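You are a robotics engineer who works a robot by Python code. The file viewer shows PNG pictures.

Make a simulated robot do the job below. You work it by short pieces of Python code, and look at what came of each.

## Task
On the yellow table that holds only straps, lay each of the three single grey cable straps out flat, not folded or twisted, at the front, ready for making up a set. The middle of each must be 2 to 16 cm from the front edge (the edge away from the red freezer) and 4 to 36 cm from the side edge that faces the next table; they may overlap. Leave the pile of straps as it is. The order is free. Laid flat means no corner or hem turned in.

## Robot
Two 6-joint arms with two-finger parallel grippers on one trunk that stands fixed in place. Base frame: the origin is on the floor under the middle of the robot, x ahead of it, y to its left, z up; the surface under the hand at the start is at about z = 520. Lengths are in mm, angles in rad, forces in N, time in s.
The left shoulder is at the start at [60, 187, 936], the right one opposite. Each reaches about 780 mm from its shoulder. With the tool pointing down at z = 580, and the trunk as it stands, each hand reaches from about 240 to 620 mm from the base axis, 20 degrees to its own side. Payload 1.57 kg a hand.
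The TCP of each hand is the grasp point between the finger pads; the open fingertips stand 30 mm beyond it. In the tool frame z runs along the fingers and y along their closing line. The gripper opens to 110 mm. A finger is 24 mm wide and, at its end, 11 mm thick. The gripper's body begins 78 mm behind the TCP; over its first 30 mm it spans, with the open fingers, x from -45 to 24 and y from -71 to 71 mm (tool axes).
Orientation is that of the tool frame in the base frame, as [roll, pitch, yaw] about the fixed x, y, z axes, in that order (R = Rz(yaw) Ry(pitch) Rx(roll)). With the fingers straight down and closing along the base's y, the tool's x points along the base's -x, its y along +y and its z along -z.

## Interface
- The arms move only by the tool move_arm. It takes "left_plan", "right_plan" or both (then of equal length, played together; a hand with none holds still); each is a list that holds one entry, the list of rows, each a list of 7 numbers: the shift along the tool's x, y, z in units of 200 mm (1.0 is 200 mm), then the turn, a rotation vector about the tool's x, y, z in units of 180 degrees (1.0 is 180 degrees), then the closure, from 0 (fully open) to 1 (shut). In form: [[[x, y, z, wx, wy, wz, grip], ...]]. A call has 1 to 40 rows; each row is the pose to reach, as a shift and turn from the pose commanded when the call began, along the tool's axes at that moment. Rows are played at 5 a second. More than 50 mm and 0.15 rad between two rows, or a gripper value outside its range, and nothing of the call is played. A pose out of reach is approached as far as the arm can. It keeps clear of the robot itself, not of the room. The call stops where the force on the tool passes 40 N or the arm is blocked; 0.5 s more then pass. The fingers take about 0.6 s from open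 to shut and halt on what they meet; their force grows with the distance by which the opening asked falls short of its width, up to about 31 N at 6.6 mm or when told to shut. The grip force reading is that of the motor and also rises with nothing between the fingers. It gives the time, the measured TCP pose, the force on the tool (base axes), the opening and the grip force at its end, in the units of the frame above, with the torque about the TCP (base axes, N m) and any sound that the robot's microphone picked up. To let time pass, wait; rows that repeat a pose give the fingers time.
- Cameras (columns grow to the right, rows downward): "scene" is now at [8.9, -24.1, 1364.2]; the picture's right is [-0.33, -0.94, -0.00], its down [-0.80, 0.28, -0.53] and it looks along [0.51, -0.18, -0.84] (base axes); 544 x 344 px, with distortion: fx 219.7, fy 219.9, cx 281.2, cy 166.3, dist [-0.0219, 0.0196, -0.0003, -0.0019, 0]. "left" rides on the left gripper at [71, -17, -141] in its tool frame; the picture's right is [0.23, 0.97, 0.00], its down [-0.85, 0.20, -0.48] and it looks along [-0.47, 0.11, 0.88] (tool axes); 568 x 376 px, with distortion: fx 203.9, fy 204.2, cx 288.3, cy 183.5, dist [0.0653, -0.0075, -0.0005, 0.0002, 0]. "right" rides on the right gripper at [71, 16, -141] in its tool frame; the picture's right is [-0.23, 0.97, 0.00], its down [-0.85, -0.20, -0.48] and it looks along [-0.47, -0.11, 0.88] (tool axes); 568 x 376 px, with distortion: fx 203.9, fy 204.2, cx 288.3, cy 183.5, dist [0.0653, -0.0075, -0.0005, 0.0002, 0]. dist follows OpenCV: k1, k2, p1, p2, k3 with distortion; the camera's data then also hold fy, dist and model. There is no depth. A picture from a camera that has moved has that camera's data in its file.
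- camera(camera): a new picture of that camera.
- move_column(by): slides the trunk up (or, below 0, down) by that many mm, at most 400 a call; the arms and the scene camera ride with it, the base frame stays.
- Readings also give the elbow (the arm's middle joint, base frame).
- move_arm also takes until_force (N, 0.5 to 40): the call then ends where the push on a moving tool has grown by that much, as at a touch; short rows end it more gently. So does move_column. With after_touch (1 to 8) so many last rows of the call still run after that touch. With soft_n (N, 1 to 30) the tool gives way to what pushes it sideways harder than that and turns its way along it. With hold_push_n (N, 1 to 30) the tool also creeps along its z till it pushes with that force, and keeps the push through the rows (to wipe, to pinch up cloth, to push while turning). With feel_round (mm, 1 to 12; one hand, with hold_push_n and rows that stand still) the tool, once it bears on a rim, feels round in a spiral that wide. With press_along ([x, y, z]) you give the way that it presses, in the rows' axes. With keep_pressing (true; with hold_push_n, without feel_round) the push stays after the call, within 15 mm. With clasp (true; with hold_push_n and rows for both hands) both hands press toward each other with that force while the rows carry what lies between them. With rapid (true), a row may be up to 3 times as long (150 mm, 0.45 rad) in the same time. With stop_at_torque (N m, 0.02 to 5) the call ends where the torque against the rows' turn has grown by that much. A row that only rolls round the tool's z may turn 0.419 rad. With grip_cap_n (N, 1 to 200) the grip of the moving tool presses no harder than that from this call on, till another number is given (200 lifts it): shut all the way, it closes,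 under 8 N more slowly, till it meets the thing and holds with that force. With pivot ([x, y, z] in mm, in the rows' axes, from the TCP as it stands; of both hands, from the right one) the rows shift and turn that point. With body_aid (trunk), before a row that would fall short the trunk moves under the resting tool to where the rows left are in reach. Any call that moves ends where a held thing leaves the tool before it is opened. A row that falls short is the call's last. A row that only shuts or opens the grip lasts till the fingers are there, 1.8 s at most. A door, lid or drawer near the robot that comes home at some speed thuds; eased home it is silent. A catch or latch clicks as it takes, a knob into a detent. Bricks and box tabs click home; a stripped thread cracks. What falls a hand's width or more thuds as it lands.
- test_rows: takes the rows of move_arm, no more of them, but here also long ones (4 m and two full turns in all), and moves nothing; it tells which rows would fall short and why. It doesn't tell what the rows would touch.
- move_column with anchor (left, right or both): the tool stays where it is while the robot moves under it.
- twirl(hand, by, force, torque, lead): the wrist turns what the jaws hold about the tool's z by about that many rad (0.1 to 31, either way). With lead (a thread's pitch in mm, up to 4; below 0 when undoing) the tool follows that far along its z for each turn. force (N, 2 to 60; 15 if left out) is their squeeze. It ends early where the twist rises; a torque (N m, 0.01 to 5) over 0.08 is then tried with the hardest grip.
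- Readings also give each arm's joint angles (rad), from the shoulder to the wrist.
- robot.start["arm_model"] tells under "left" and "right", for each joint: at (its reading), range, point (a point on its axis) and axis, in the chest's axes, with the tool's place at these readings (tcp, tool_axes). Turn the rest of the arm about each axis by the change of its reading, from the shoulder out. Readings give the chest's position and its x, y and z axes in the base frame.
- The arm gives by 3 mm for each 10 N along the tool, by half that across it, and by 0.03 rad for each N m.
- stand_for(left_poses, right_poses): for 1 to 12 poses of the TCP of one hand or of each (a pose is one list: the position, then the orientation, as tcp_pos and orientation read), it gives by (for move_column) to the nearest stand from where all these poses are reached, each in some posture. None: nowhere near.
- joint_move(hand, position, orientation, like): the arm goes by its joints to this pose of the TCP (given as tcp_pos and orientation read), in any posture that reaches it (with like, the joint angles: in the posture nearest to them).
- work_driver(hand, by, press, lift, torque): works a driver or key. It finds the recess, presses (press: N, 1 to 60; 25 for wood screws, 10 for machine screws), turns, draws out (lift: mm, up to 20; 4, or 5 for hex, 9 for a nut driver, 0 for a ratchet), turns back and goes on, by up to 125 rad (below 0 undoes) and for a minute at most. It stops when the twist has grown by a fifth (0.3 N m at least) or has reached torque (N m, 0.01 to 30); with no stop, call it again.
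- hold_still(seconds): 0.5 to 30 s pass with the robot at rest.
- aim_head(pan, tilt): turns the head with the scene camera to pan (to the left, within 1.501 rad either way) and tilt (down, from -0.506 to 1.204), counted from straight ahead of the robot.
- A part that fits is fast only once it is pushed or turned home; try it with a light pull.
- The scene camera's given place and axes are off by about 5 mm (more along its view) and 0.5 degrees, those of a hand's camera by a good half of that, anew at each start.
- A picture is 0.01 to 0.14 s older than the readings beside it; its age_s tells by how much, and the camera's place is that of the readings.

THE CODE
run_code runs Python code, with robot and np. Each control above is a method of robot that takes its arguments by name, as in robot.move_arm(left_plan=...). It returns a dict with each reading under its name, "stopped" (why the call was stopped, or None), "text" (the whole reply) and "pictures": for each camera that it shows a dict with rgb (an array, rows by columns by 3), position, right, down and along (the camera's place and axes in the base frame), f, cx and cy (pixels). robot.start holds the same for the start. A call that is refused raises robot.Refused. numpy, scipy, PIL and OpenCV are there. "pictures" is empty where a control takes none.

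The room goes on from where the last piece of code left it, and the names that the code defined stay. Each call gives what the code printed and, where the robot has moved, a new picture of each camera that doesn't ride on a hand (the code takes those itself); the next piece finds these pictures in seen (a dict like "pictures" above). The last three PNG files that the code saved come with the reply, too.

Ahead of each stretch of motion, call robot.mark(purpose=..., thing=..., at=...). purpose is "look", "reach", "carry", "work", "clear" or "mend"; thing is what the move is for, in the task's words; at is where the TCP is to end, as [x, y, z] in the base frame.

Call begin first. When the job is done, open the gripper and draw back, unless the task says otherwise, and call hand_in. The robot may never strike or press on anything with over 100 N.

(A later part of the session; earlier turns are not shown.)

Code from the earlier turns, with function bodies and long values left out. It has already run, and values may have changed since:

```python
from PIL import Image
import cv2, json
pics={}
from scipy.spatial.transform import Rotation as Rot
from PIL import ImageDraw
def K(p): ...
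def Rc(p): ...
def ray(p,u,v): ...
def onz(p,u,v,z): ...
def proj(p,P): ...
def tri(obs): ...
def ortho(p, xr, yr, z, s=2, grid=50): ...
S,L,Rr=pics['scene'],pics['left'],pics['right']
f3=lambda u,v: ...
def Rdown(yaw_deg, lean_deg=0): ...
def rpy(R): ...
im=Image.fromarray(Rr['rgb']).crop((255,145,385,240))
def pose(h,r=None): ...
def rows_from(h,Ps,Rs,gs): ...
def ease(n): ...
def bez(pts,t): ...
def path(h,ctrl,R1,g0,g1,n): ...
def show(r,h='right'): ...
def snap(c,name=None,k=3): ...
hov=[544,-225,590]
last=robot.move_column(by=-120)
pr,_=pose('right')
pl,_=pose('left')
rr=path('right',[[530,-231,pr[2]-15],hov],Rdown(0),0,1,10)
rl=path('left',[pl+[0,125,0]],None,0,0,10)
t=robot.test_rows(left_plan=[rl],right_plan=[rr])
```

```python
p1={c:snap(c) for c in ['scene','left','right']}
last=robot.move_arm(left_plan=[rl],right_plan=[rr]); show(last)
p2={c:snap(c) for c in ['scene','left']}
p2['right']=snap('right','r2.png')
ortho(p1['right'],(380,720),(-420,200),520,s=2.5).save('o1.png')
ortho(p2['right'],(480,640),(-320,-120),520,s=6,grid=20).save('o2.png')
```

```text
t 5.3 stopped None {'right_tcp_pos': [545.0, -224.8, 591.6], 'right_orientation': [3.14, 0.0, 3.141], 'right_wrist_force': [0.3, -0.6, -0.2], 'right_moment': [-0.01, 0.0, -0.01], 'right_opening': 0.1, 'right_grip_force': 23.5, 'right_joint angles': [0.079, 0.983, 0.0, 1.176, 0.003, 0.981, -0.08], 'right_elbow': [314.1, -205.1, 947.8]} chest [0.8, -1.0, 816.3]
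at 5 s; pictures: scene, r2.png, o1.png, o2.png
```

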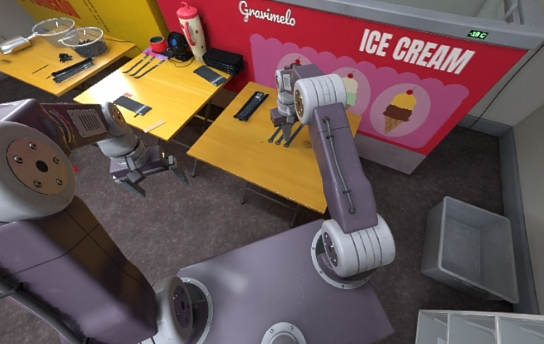

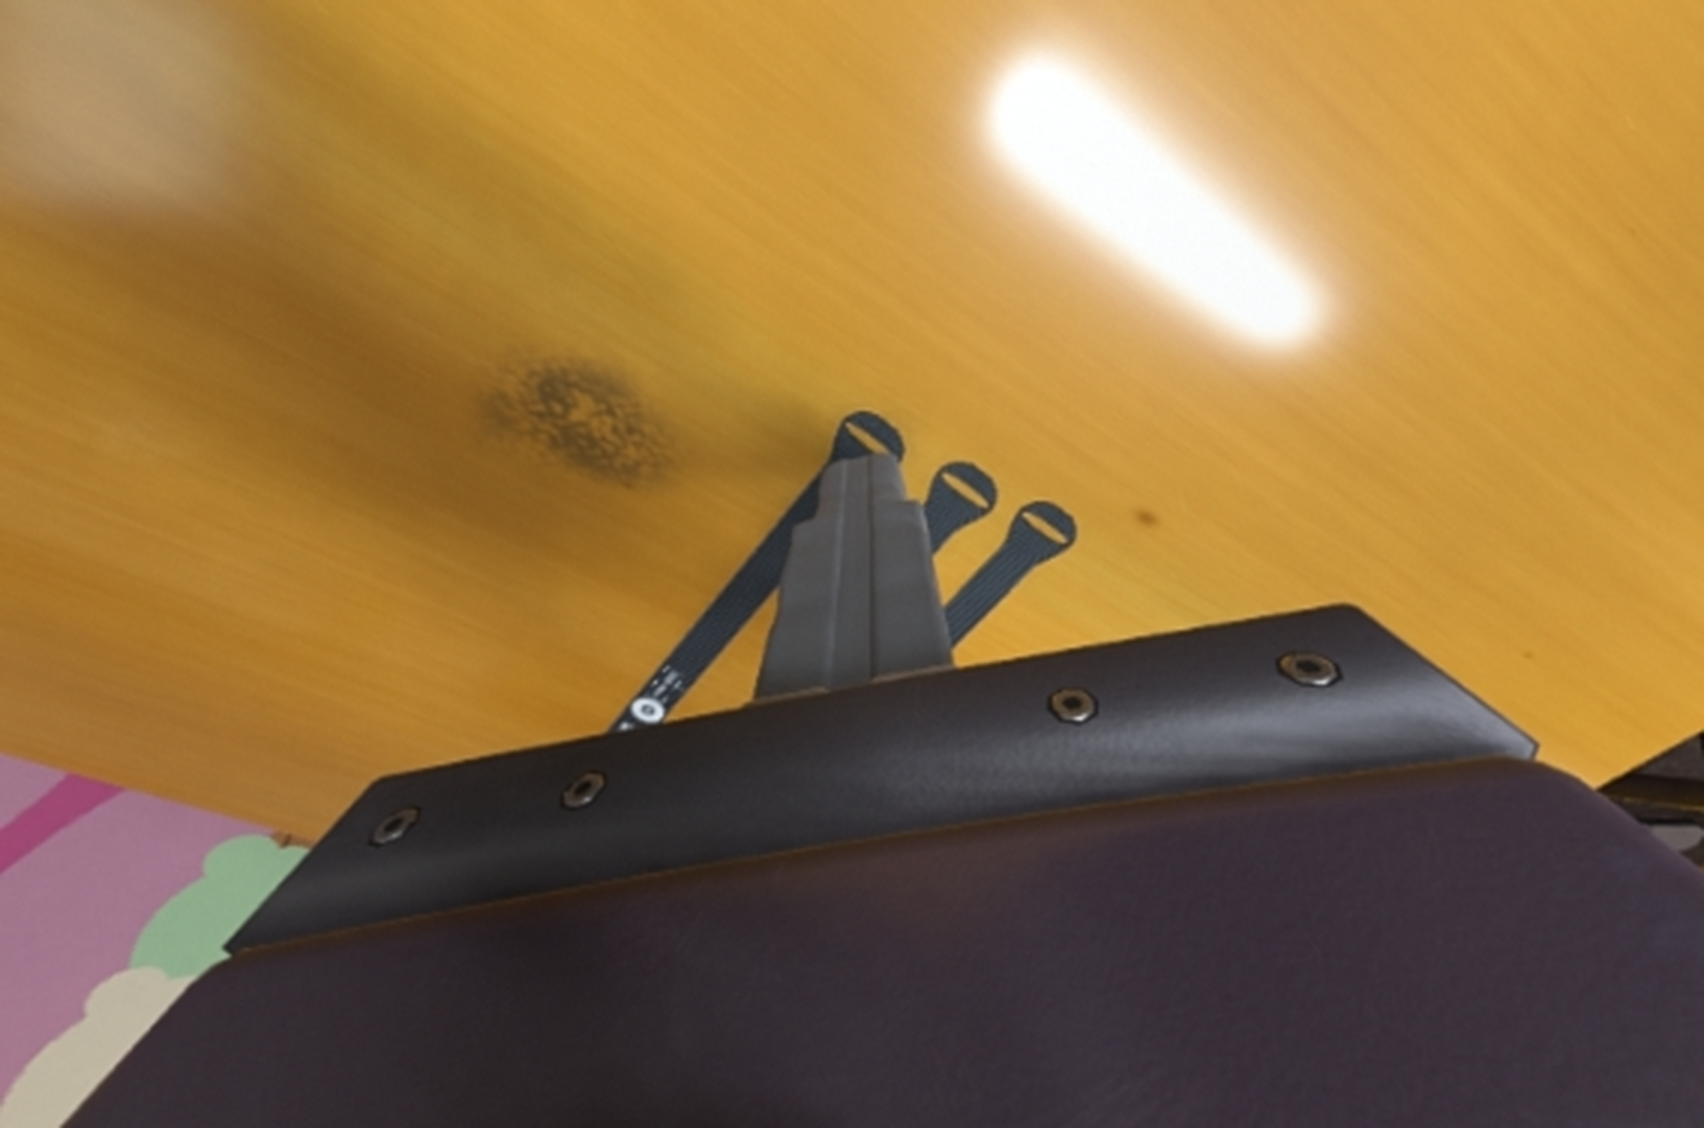

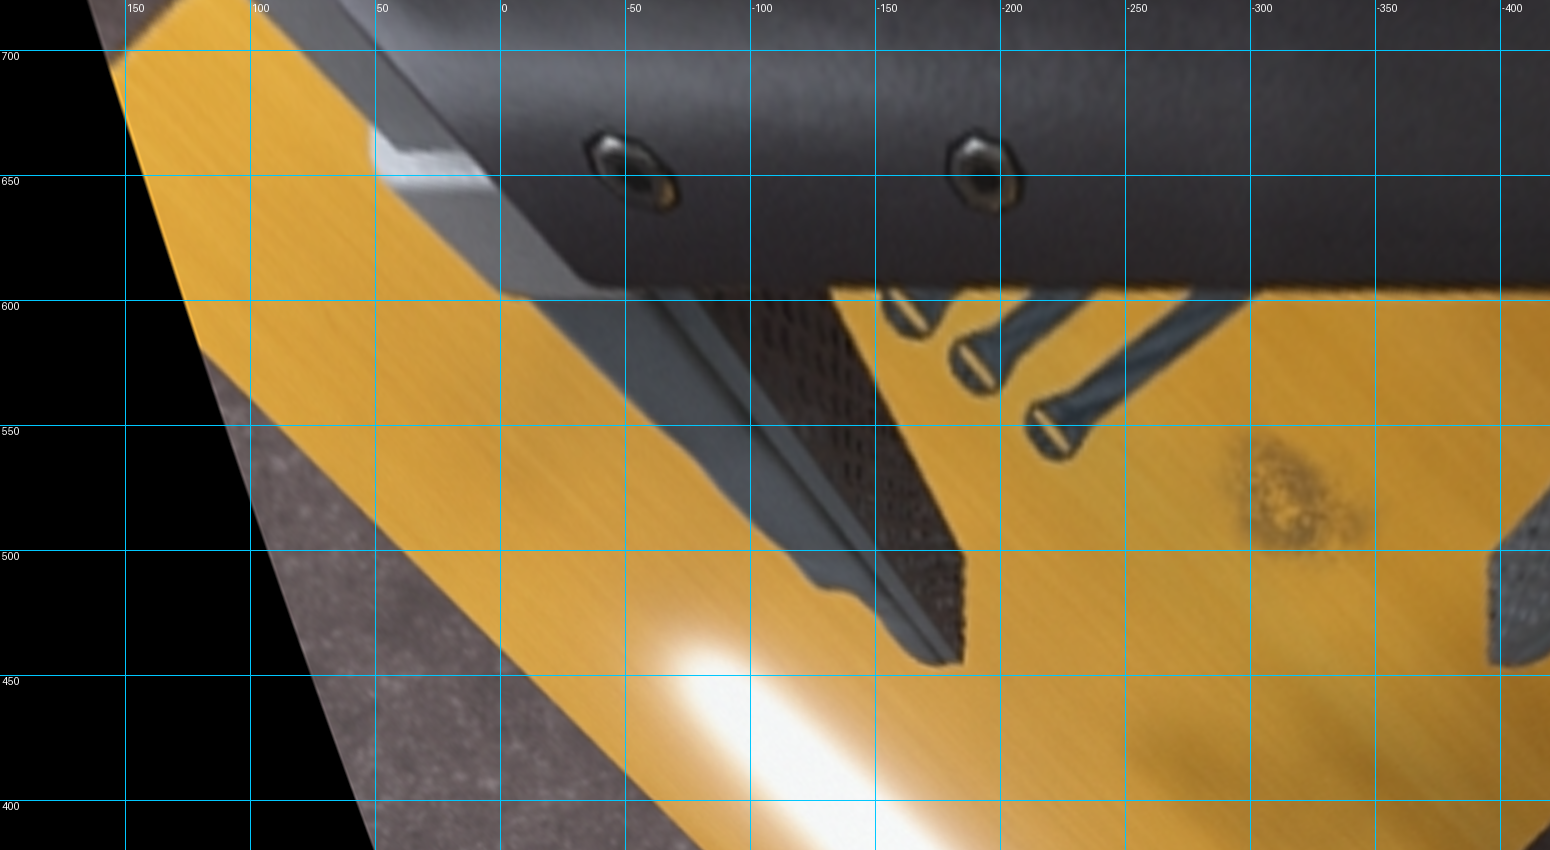

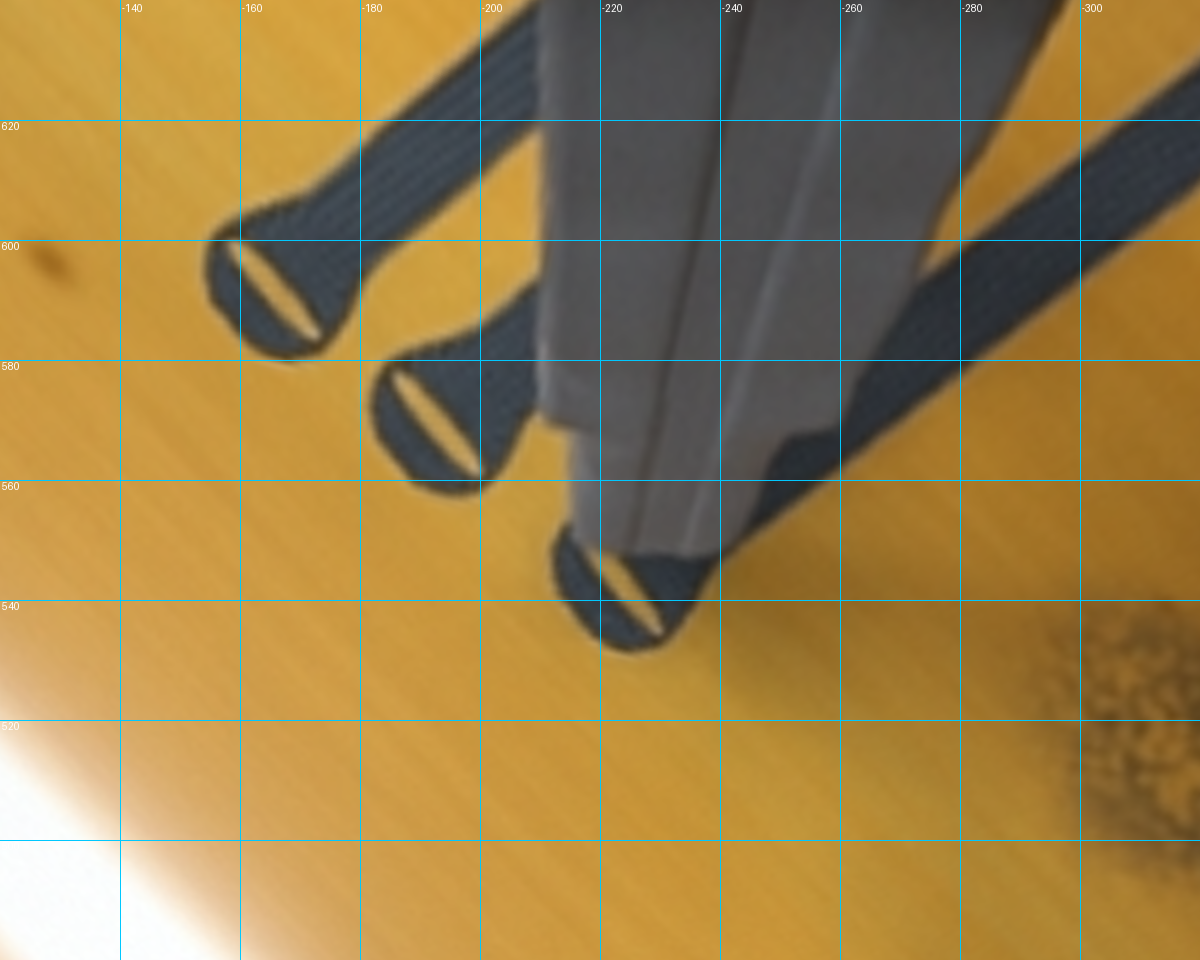

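```python
R0=Rdown(0)
robot.mark(purpose='reach',thing='first single grey cable strap',at=[545,-226,551])
zs=[585,578,572,567,563,560,557,555,553,551,549,547,545,543]
last=robot.move_arm(right_plan=[rows_from('right',[[545,-226,z] for z in zs],[R0]*len(zs),[1]*len(zs))],until_force=3); show(last); print(last['text'])
p3=snap('right','r3.png')
```

```text
t 8.4 stopped stopped in row 12 (right hand): the force on the tool changed by as much as was asked; the commanded pose now lies on the row's line, as far along as the tool got {'right_tcp_pos': [543.2, -226.2, 551.0], 'right_orientation': [3.14, 0.0, 3.141], 'right_wrist_force': [-0.3, -0.8, 0.2], 'right_moment': [-0.04, -0.02, 0.04], 'right_opening': 0.1, 'right_grip_force': 24.4, 'right_joint angles': [0.08, 1.065, 0.0, 1.175, 0.003, 0.901, -0.084], 'right_elbow': [323.4, -207.6, 928.0]} chest [0.7, -1.1, 816.2]
time_s: 8.4
left_tcp_pos: [397.6, 207.3, 703.7]
left_orientation: [-3.14, -0.001, -3.141]
left_wrist_force: [-0.2, -0.5, 0.6]
left_moment: [0.02, 0.0, 0.01]
left_opening: 110.3
left_grip_force: 0.1
left_joint angles: [0.059, 0.312, 0.0, 1.93, 0.0, 0.899, -0.058]
left_elbow: [181.0, 193.1, 1079.3]
right_tcp_pos: [543.2, -226.2, 551.0]
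right_orientation: [3.14, 0.0, 3.141]
right_wrist_force: [-0.3, -0.8, 0.2]
right_moment: [-0.04, -0.02, 0.04]
right_opening: 0.1
right_grip_force: 24.4
right_joint angles: [0.08, 1.065, 0.0, 1.175, 0.003, 0.901, -0.084]
right_elbow: [323.4, -207.6, 928.0]
right joints allow a turn about the tool's z of: [2.967, -2.793]
trunk travel left (down, up): [-344.0, 646.0]
chest position: [0.7, -1.1, 816.2]
chest axes: [[1.0, 0.0, -0.0016], [0.0, 1.0, 0.0001], [0.0016, -0.0001, 1.0]]
head pan, tilt: [-0.335, 1.005]
stopped in row 12 (right hand): the force on the tool changed by as much as was asked; the commanded pose now lies on the row's line, as far along as the tool got
at 8 s; pictures: scene, r3.png
```

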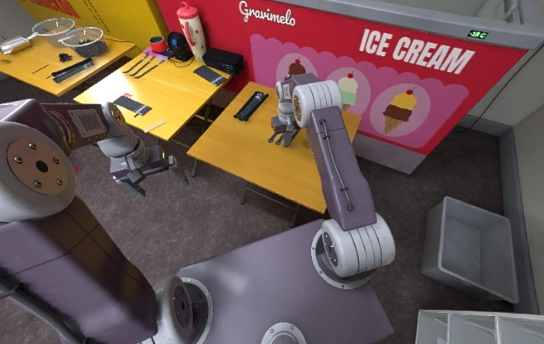

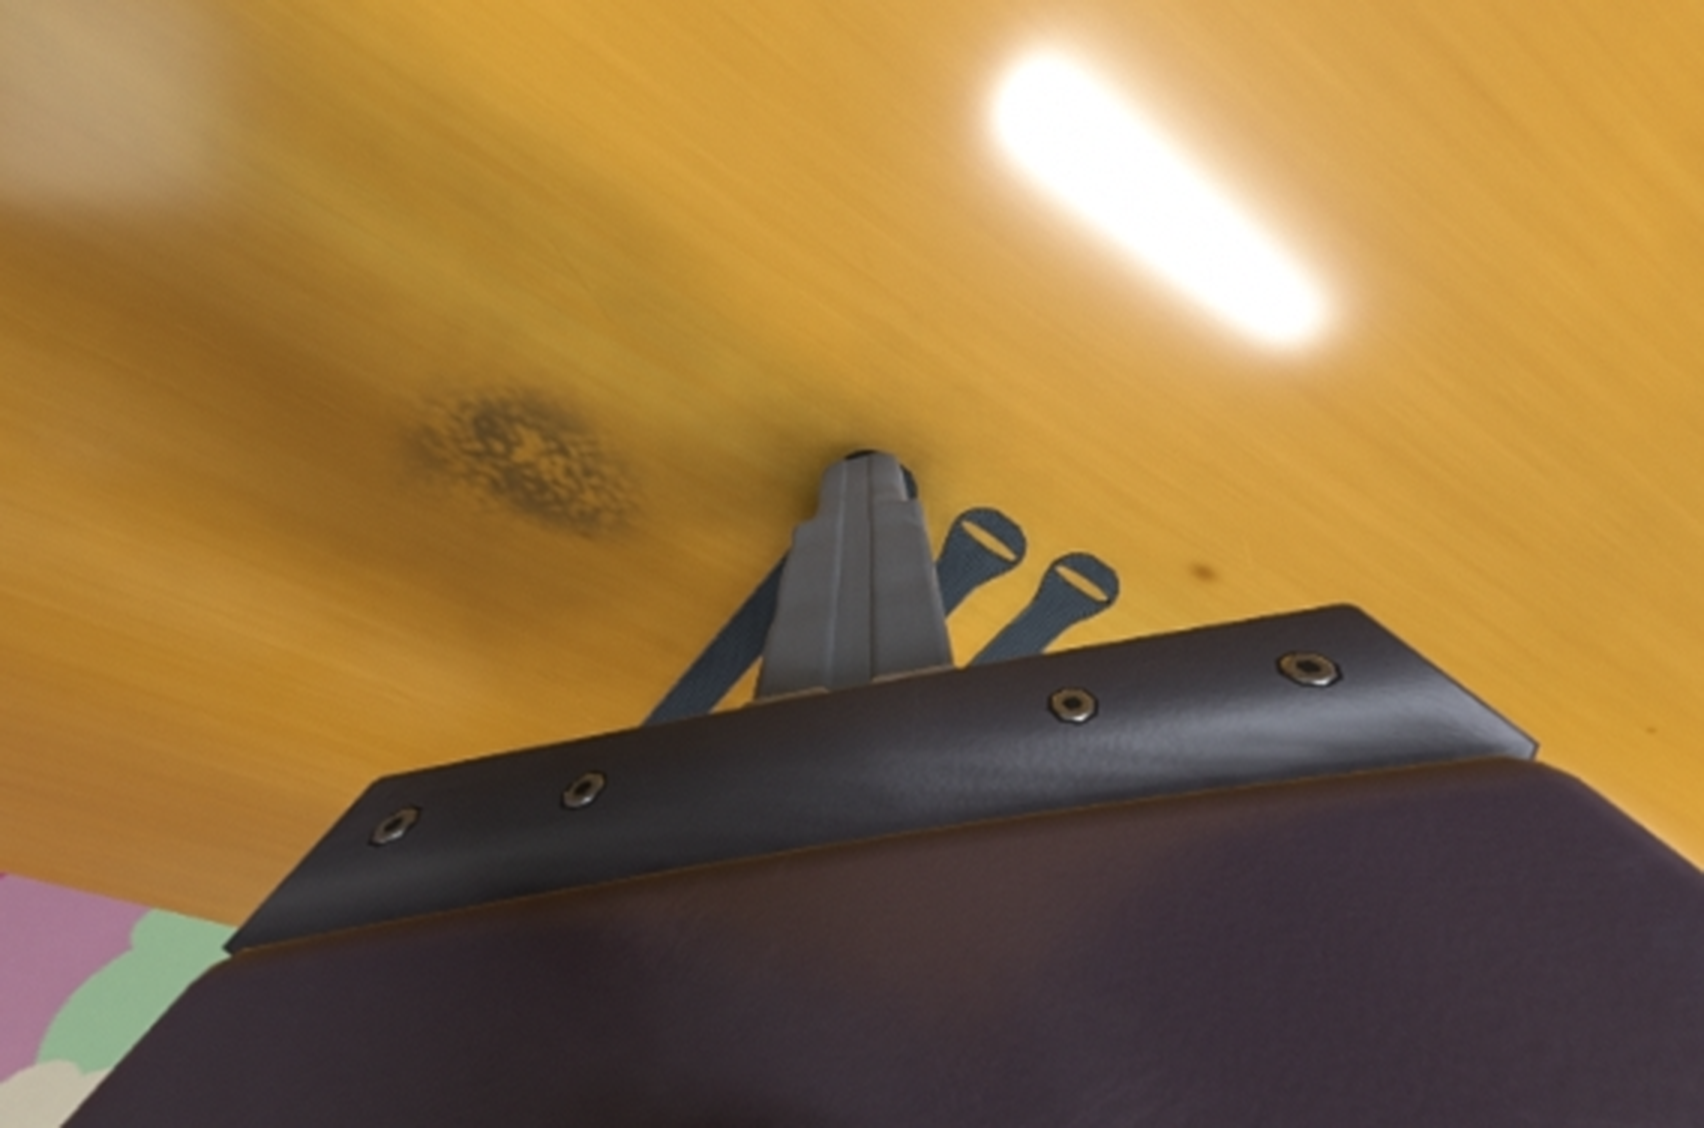

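```python
q=np.sqrt(.5)
def uv2xy(u,v): s=818-u/q; d=462+v/q; return np.array([(s+d)/2,(s-d)/2])
def xy2uv(x,y): return np.array([(818-x-y)*q,(x-y-462)*q])
goal=uv2xy(315,36)
p0,Rn=pose('right')
robot.mark(purpose='carry',thing='first single grey cable strap',at=[*map(float,goal),550])
d=np.r_[goal-p0[:2],0]; d/=np.linalg.norm(d)
ss=[0,0,3,9,17,26,35]
last=robot.move_arm(right_plan=[rows_from('right',[p0+d*s for s in ss],[Rn]*len(ss),[1]*len(ss))],hold_push_n=4); show(last); print(last['text'][-300:])
p4=snap('right','r4.png')
```

```text
t 10.3 stopped None {'right_tcp_pos': [526.0, -196.9, 552.4], 'right_orientation': [-3.142, 0.003, -3.141], 'right_wrist_force': [0.2, -0.6, 4.0], 'right_moment': [-0.04, 0.01, 0.03], 'right_opening': 0.1, 'right_grip_force': 24.9, 'right_joint angles': [0.021, 0.997, 0.0, 1.328, 0.0, 0.812, -0.023], 'right_elbow': [318.6, -193.0, 940.4]} chest [0.4, -1.0, 816.3]
 0.812, -0.023]
right_elbow: [318.6, -193.0, 940.4]
right joints allow a turn about the tool's z of: [2.967, -2.967]
trunk travel left (down, up): [-344.0, 646.0]
chest position: [0.4, -1.0, 816.3]
chest axes: [[1.0, 0.0, -0.0012], [0.0, 1.0, 0.0], [0.0012, 0.0, 1.0]]
head pan, tilt: [-0.335, 1.005]
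at 10 s; pictures: scene, r4.png
```

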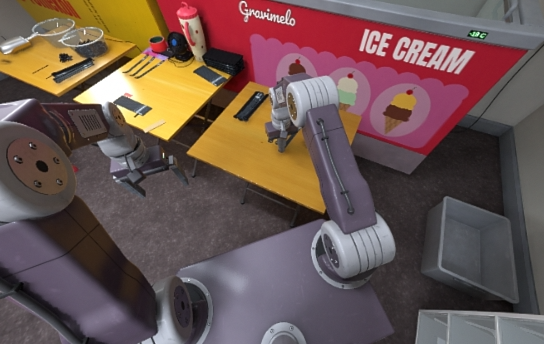

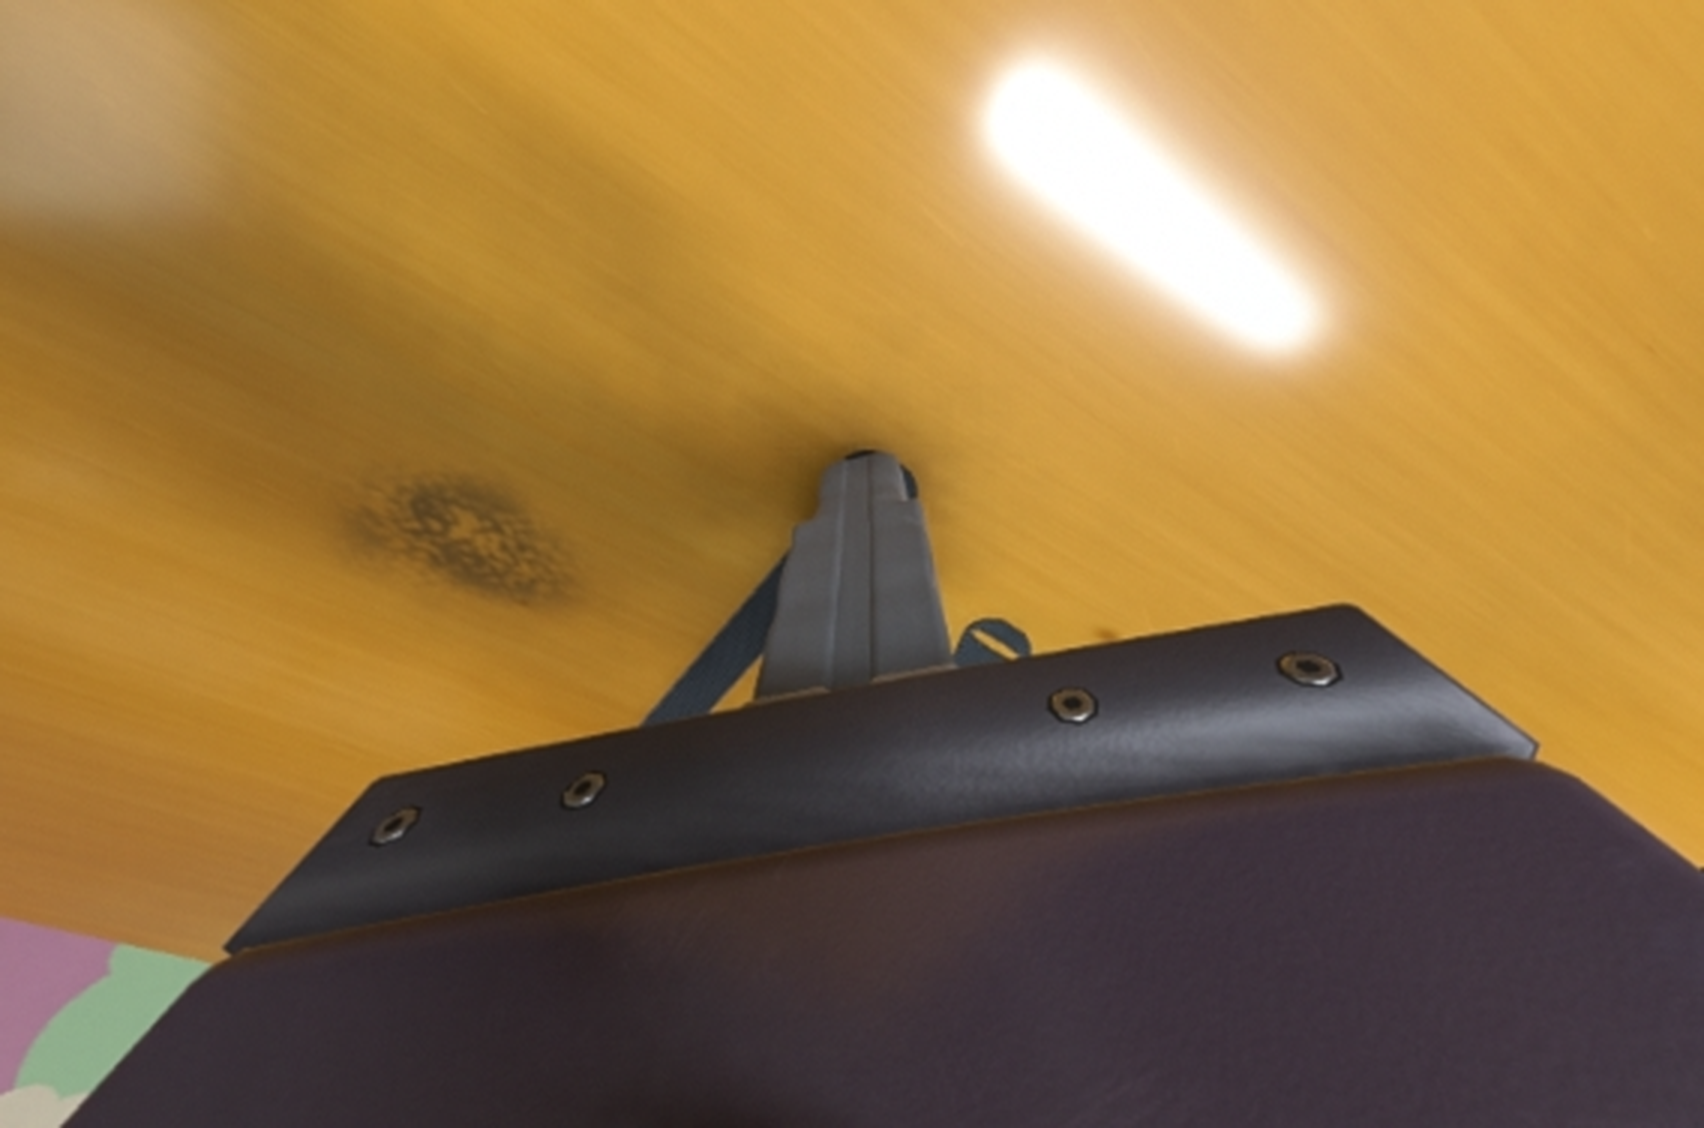

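```python
def trap(Ln,step=12):
    n=max(5,int(np.ceil(Ln/step))+2); w=np.ones(n); w[0]=w[-1]=.3; w[1]=w[-2]=.7
    return list(np.cumsum(w)/w.sum()*Ln)
def slide(goal,pre=0,F=4):
    global last
    p0,Rn=pose('right'); d=np.r_[goal-p0[:2],0]; Ln=np.linalg.norm(d); d/=Ln
    ss=[0]*pre+trap(Ln)
    last=robot.move_arm(right_plan=[rows_from('right',[p0+d*s for s in ss],[Rn]*len(ss),[1]*len(ss))],hold_push_n=F); show(last)
slide(goal)
def tortho(p,ur=(-20,460),vr=(-30,440),s=3,z=521):
    us=np.arange(ur[0],ur[1],1/s); vs=np.arange(vr[1],vr[0],-1/s)
    U,V=np.meshgrid(us,vs); XY=uv2xy(U.ravel(),V.ravel())
    uv=proj(p,np.stack([XY[0],XY[1],np.full(U.size,z)],1)).astype(np.float32)
    im=Image.fromarray(cv2.remap(p['rgb'],uv[:,0].reshape(U.shape),uv[:,1].reshape(U.shape),cv2.INTER_CUBIC)); d=ImageDraw.Draw(im)
    f=lambda u,v:((u-ur[0])*s,(vr[1]-v)*s)
    d.line([f(40,20),f(360,20),f(360,160),f(40,160),f(40,20)],fill=(0,255,0)); d.line([f(0,500),f(0,0),f(600,0)],fill=(0,200,255))
    return im
p5=snap('right','r5.png'); tortho(p5).save('t5.png'); tortho(snap('left')).save('tl5.png')
```

```text
t 13.8 stopped None {'right_tcp_pos': [442.3, -71.5, 551.1], 'right_orientation': [-3.14, 0.005, -3.14], 'right_wrist_force': [0.5, -0.8, 4.9], 'right_moment': [-0.01, -0.05, 0.01], 'right_opening': 0.1, 'right_grip_force': 24.1, 'right_joint angles': [-0.3, 0.82, 0.0, 1.738, -0.007, 0.578, 0.305], 'right_elbow': [281.2, -120.5, 988.5]} chest [0.8, 0.1, 815.4]
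at 14 s; pictures: scene, r5.png, t5.png, tl5.png
```

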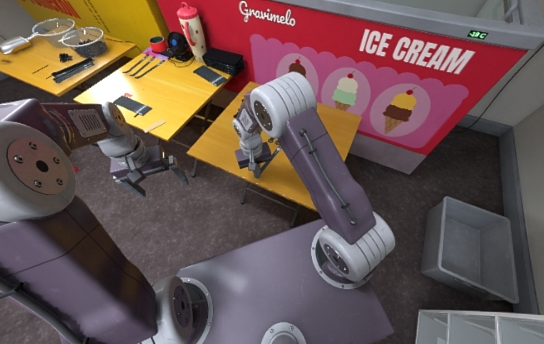

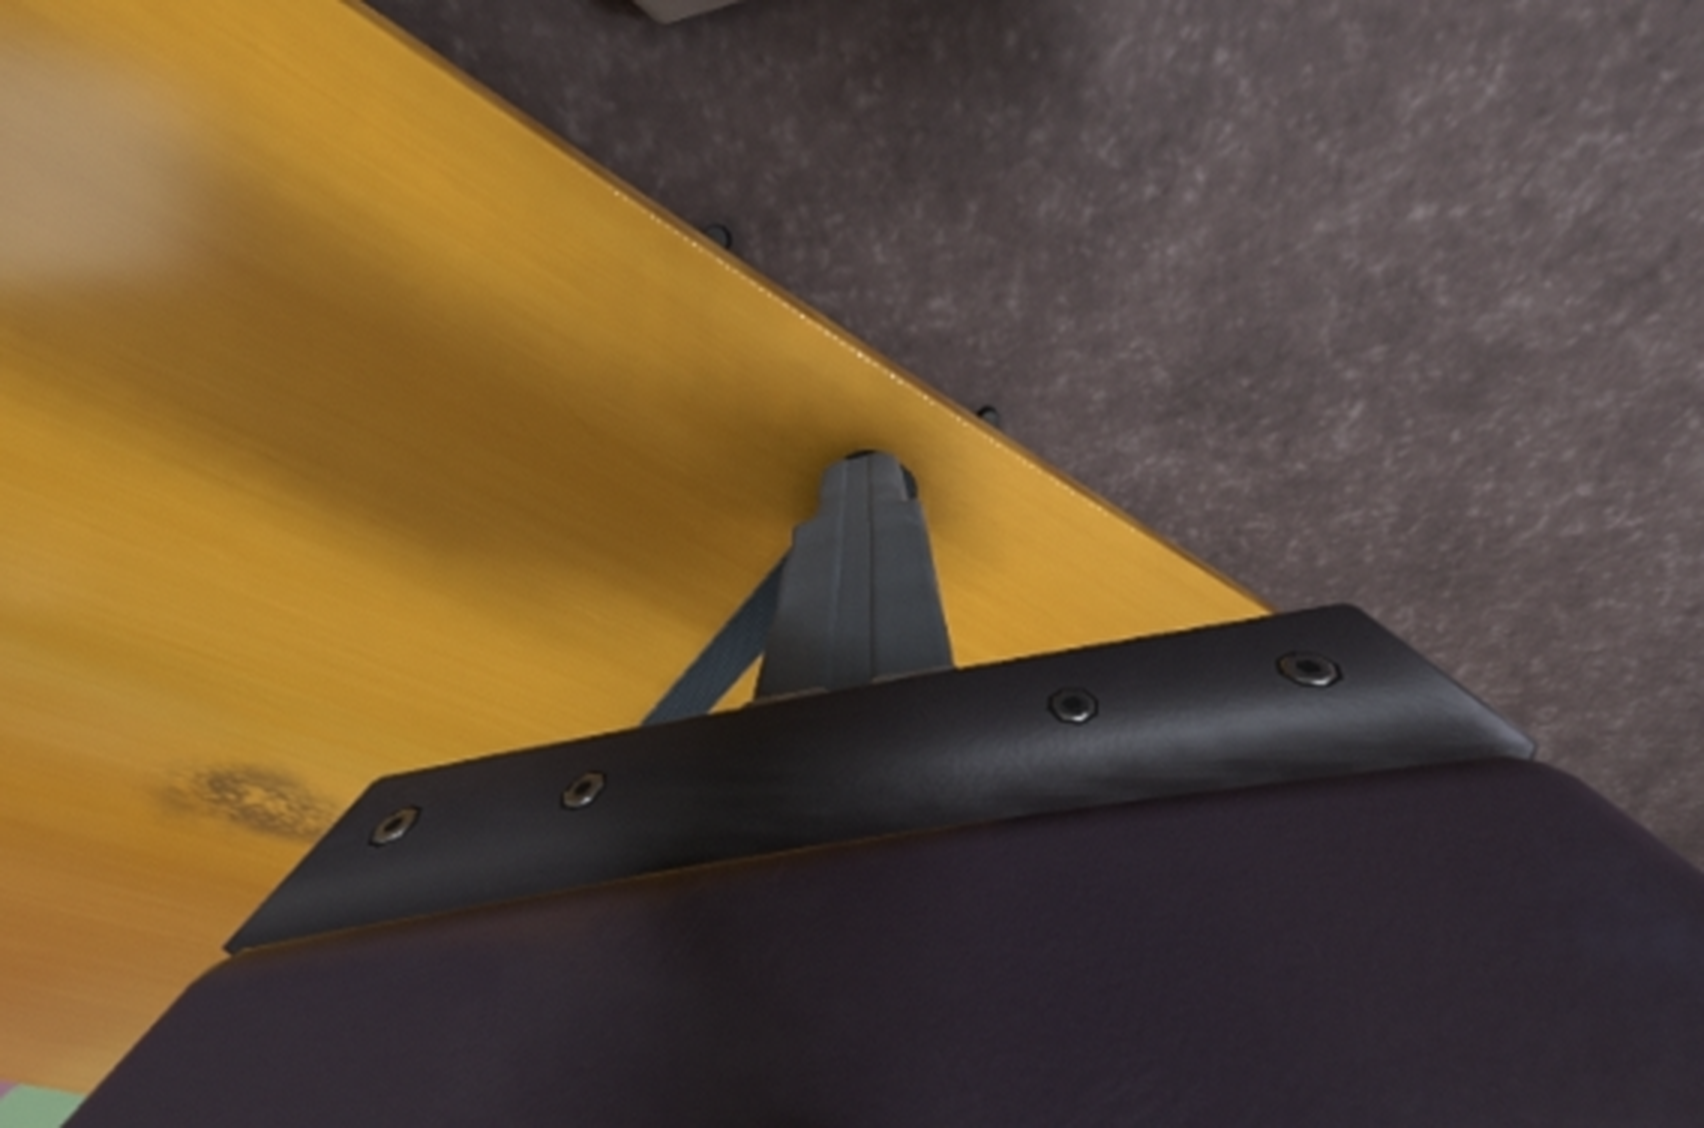

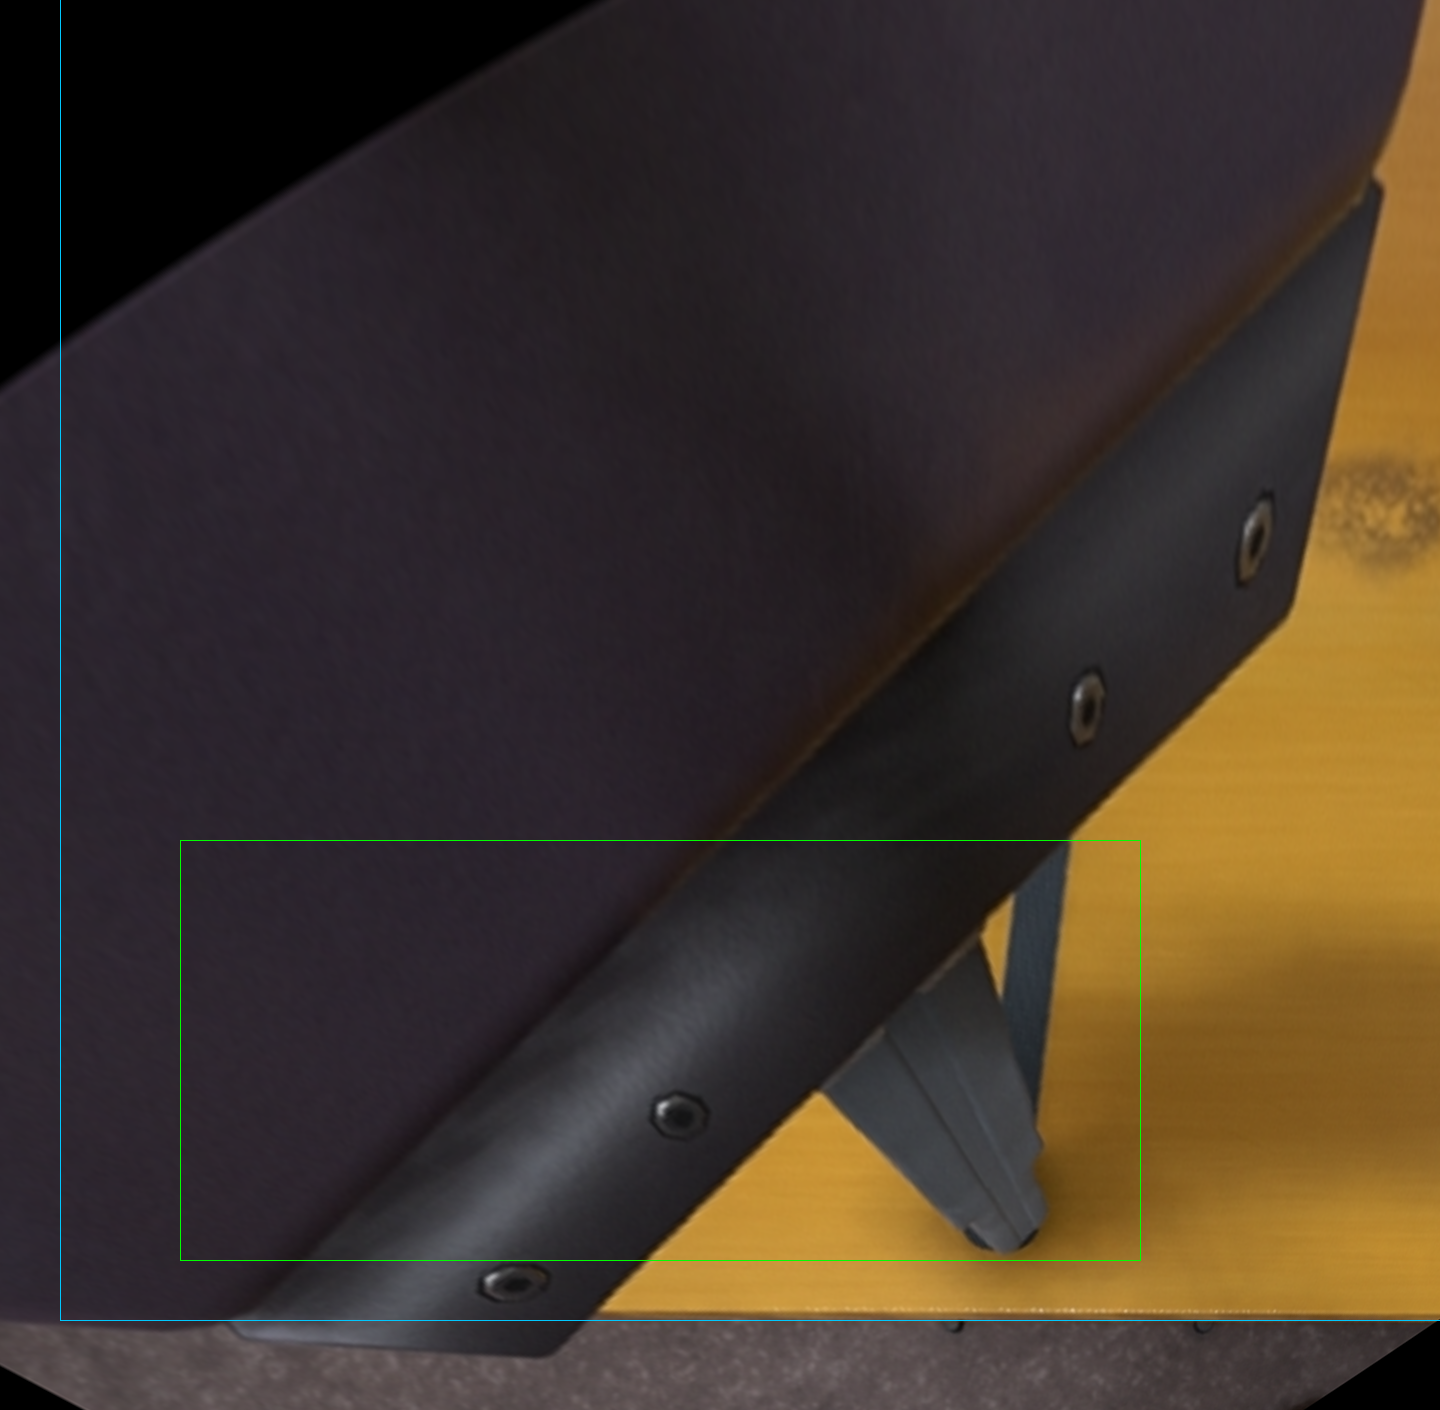

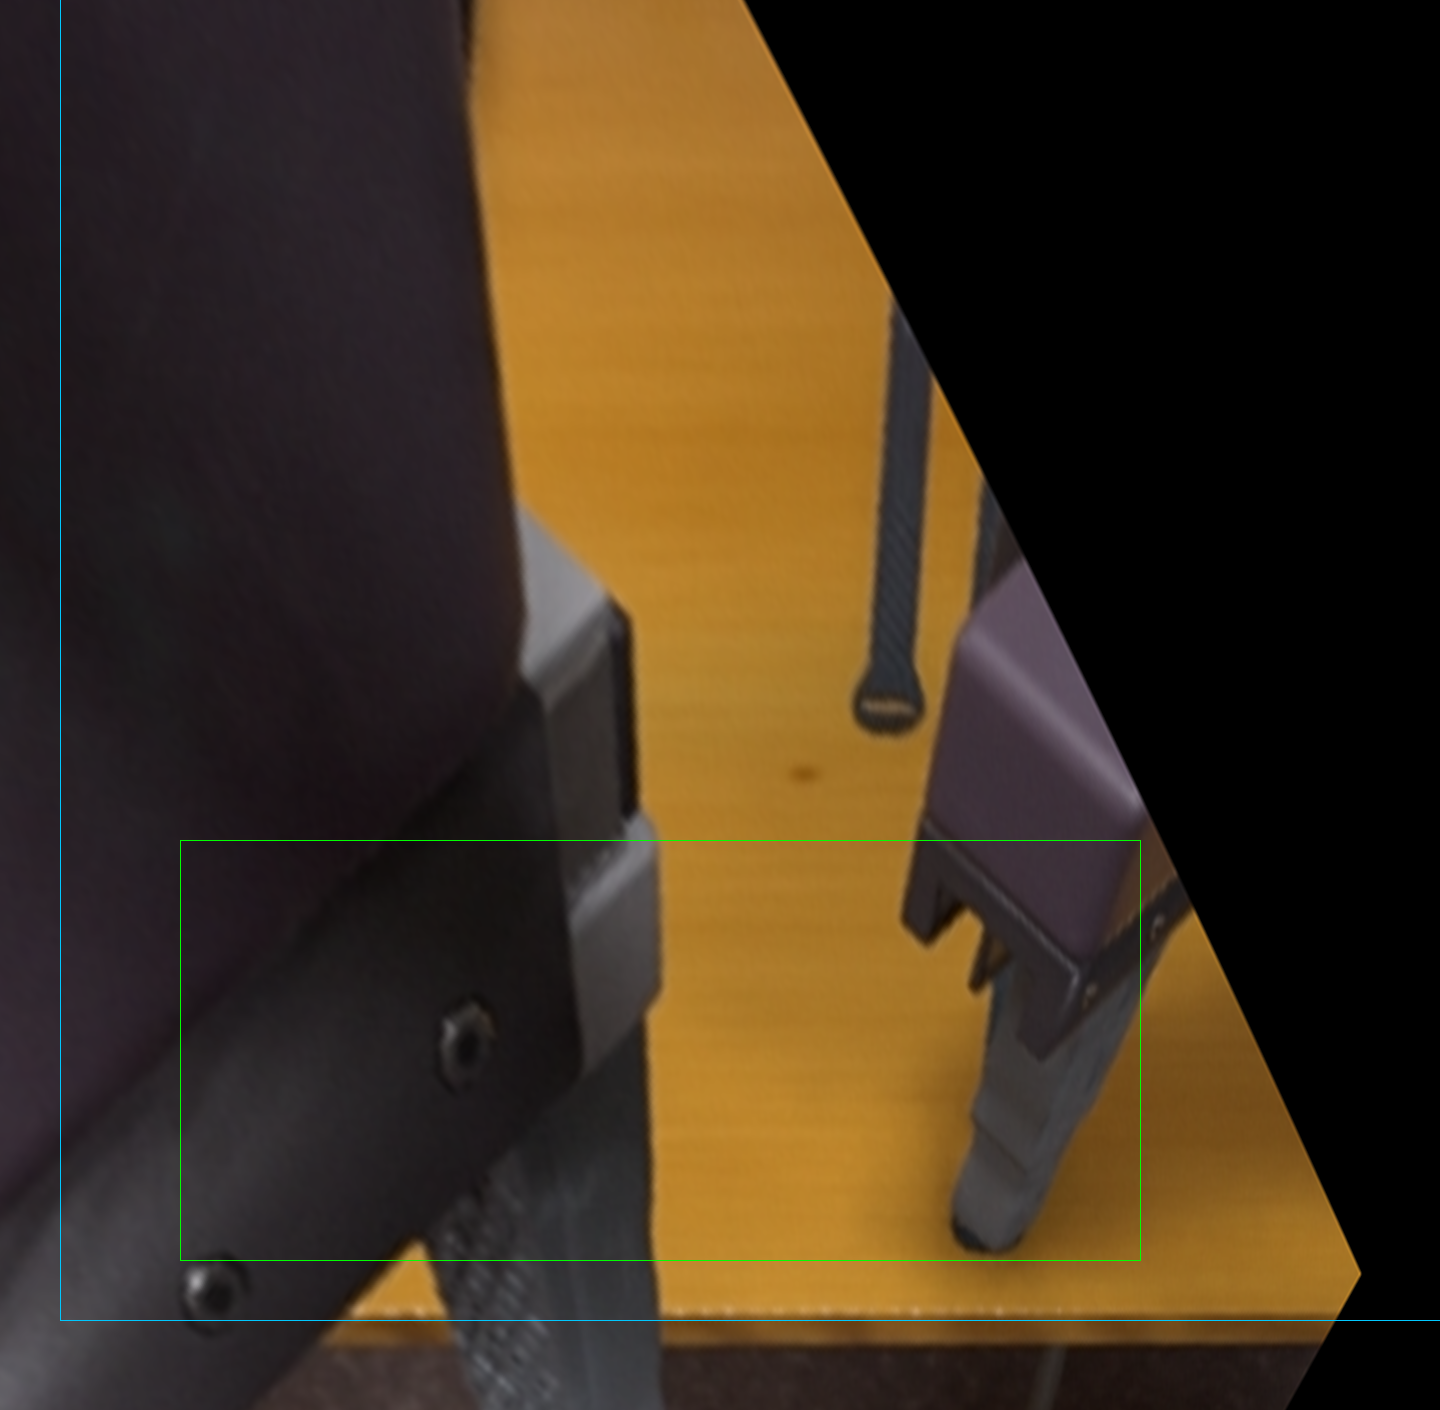

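```python
p0,_=pose('right')
tgt=np.array([571,-194,574.])
rr=path('right',[p0+[0,0,60],p0+[0,0,45],tgt+[-10,10,30],tgt],R0,1,1,12)
t=robot.test_rows(right_plan=[rr]); print(t['text']); print(np.round(np.array(rr)[:,:3]*200,1))
if 'every row' in t['text']:
    robot.mark(purpose='reach',thing='second single grey cable strap',at=[571,-194,551])
    last=robot.move_arm(right_plan=[rr]); show(last)
    p6=snap('right','r6.png'); tortho(p6).save('t6.png'); ortho(p6,(480,640),(-280,-100),521,s=6,grid=20).save('o6.png')
```

```text
every row is in reach
[[  -0.    -0.    -3.7]
 [  -0.2   -0.2  -14.4]
 [  -2.7   -2.5  -31.1]
 [ -15.6  -14.7  -43.3]
 [ -34.3  -32.5  -46.2]
 [ -54.5  -51.7  -45.9]
 [ -74.6  -70.9  -43.9]
 [ -93.3  -88.7  -40.8]
 [-109.1 -103.9  -36.5]
 [-120.8 -115.1  -31. ]
 [-127.1 -121.3  -25.1]
 [-128.6 -122.7  -22.1]]
t 16.6 stopped None {'right_tcp_pos': [569.1, -192.5, 572.7], 'right_orientation': [3.141, -0.006, -3.14], 'right_wrist_force': [0.0, -0.7, -1.0], 'right_moment': [0.0, 0.01, -0.02], 'right_opening': 0.1, 'right_grip_force': 23.8, 'right_joint angles': [0.012, 1.136, 0.0, 0.927, 0.003, 1.082, -0.016], 'right_elbow': [331.3, -190.7, 906.9]} chest [2.1, -0.8, 815.5]
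at 17 s; pictures: scene, r6.png, t6.png, o6.png
```

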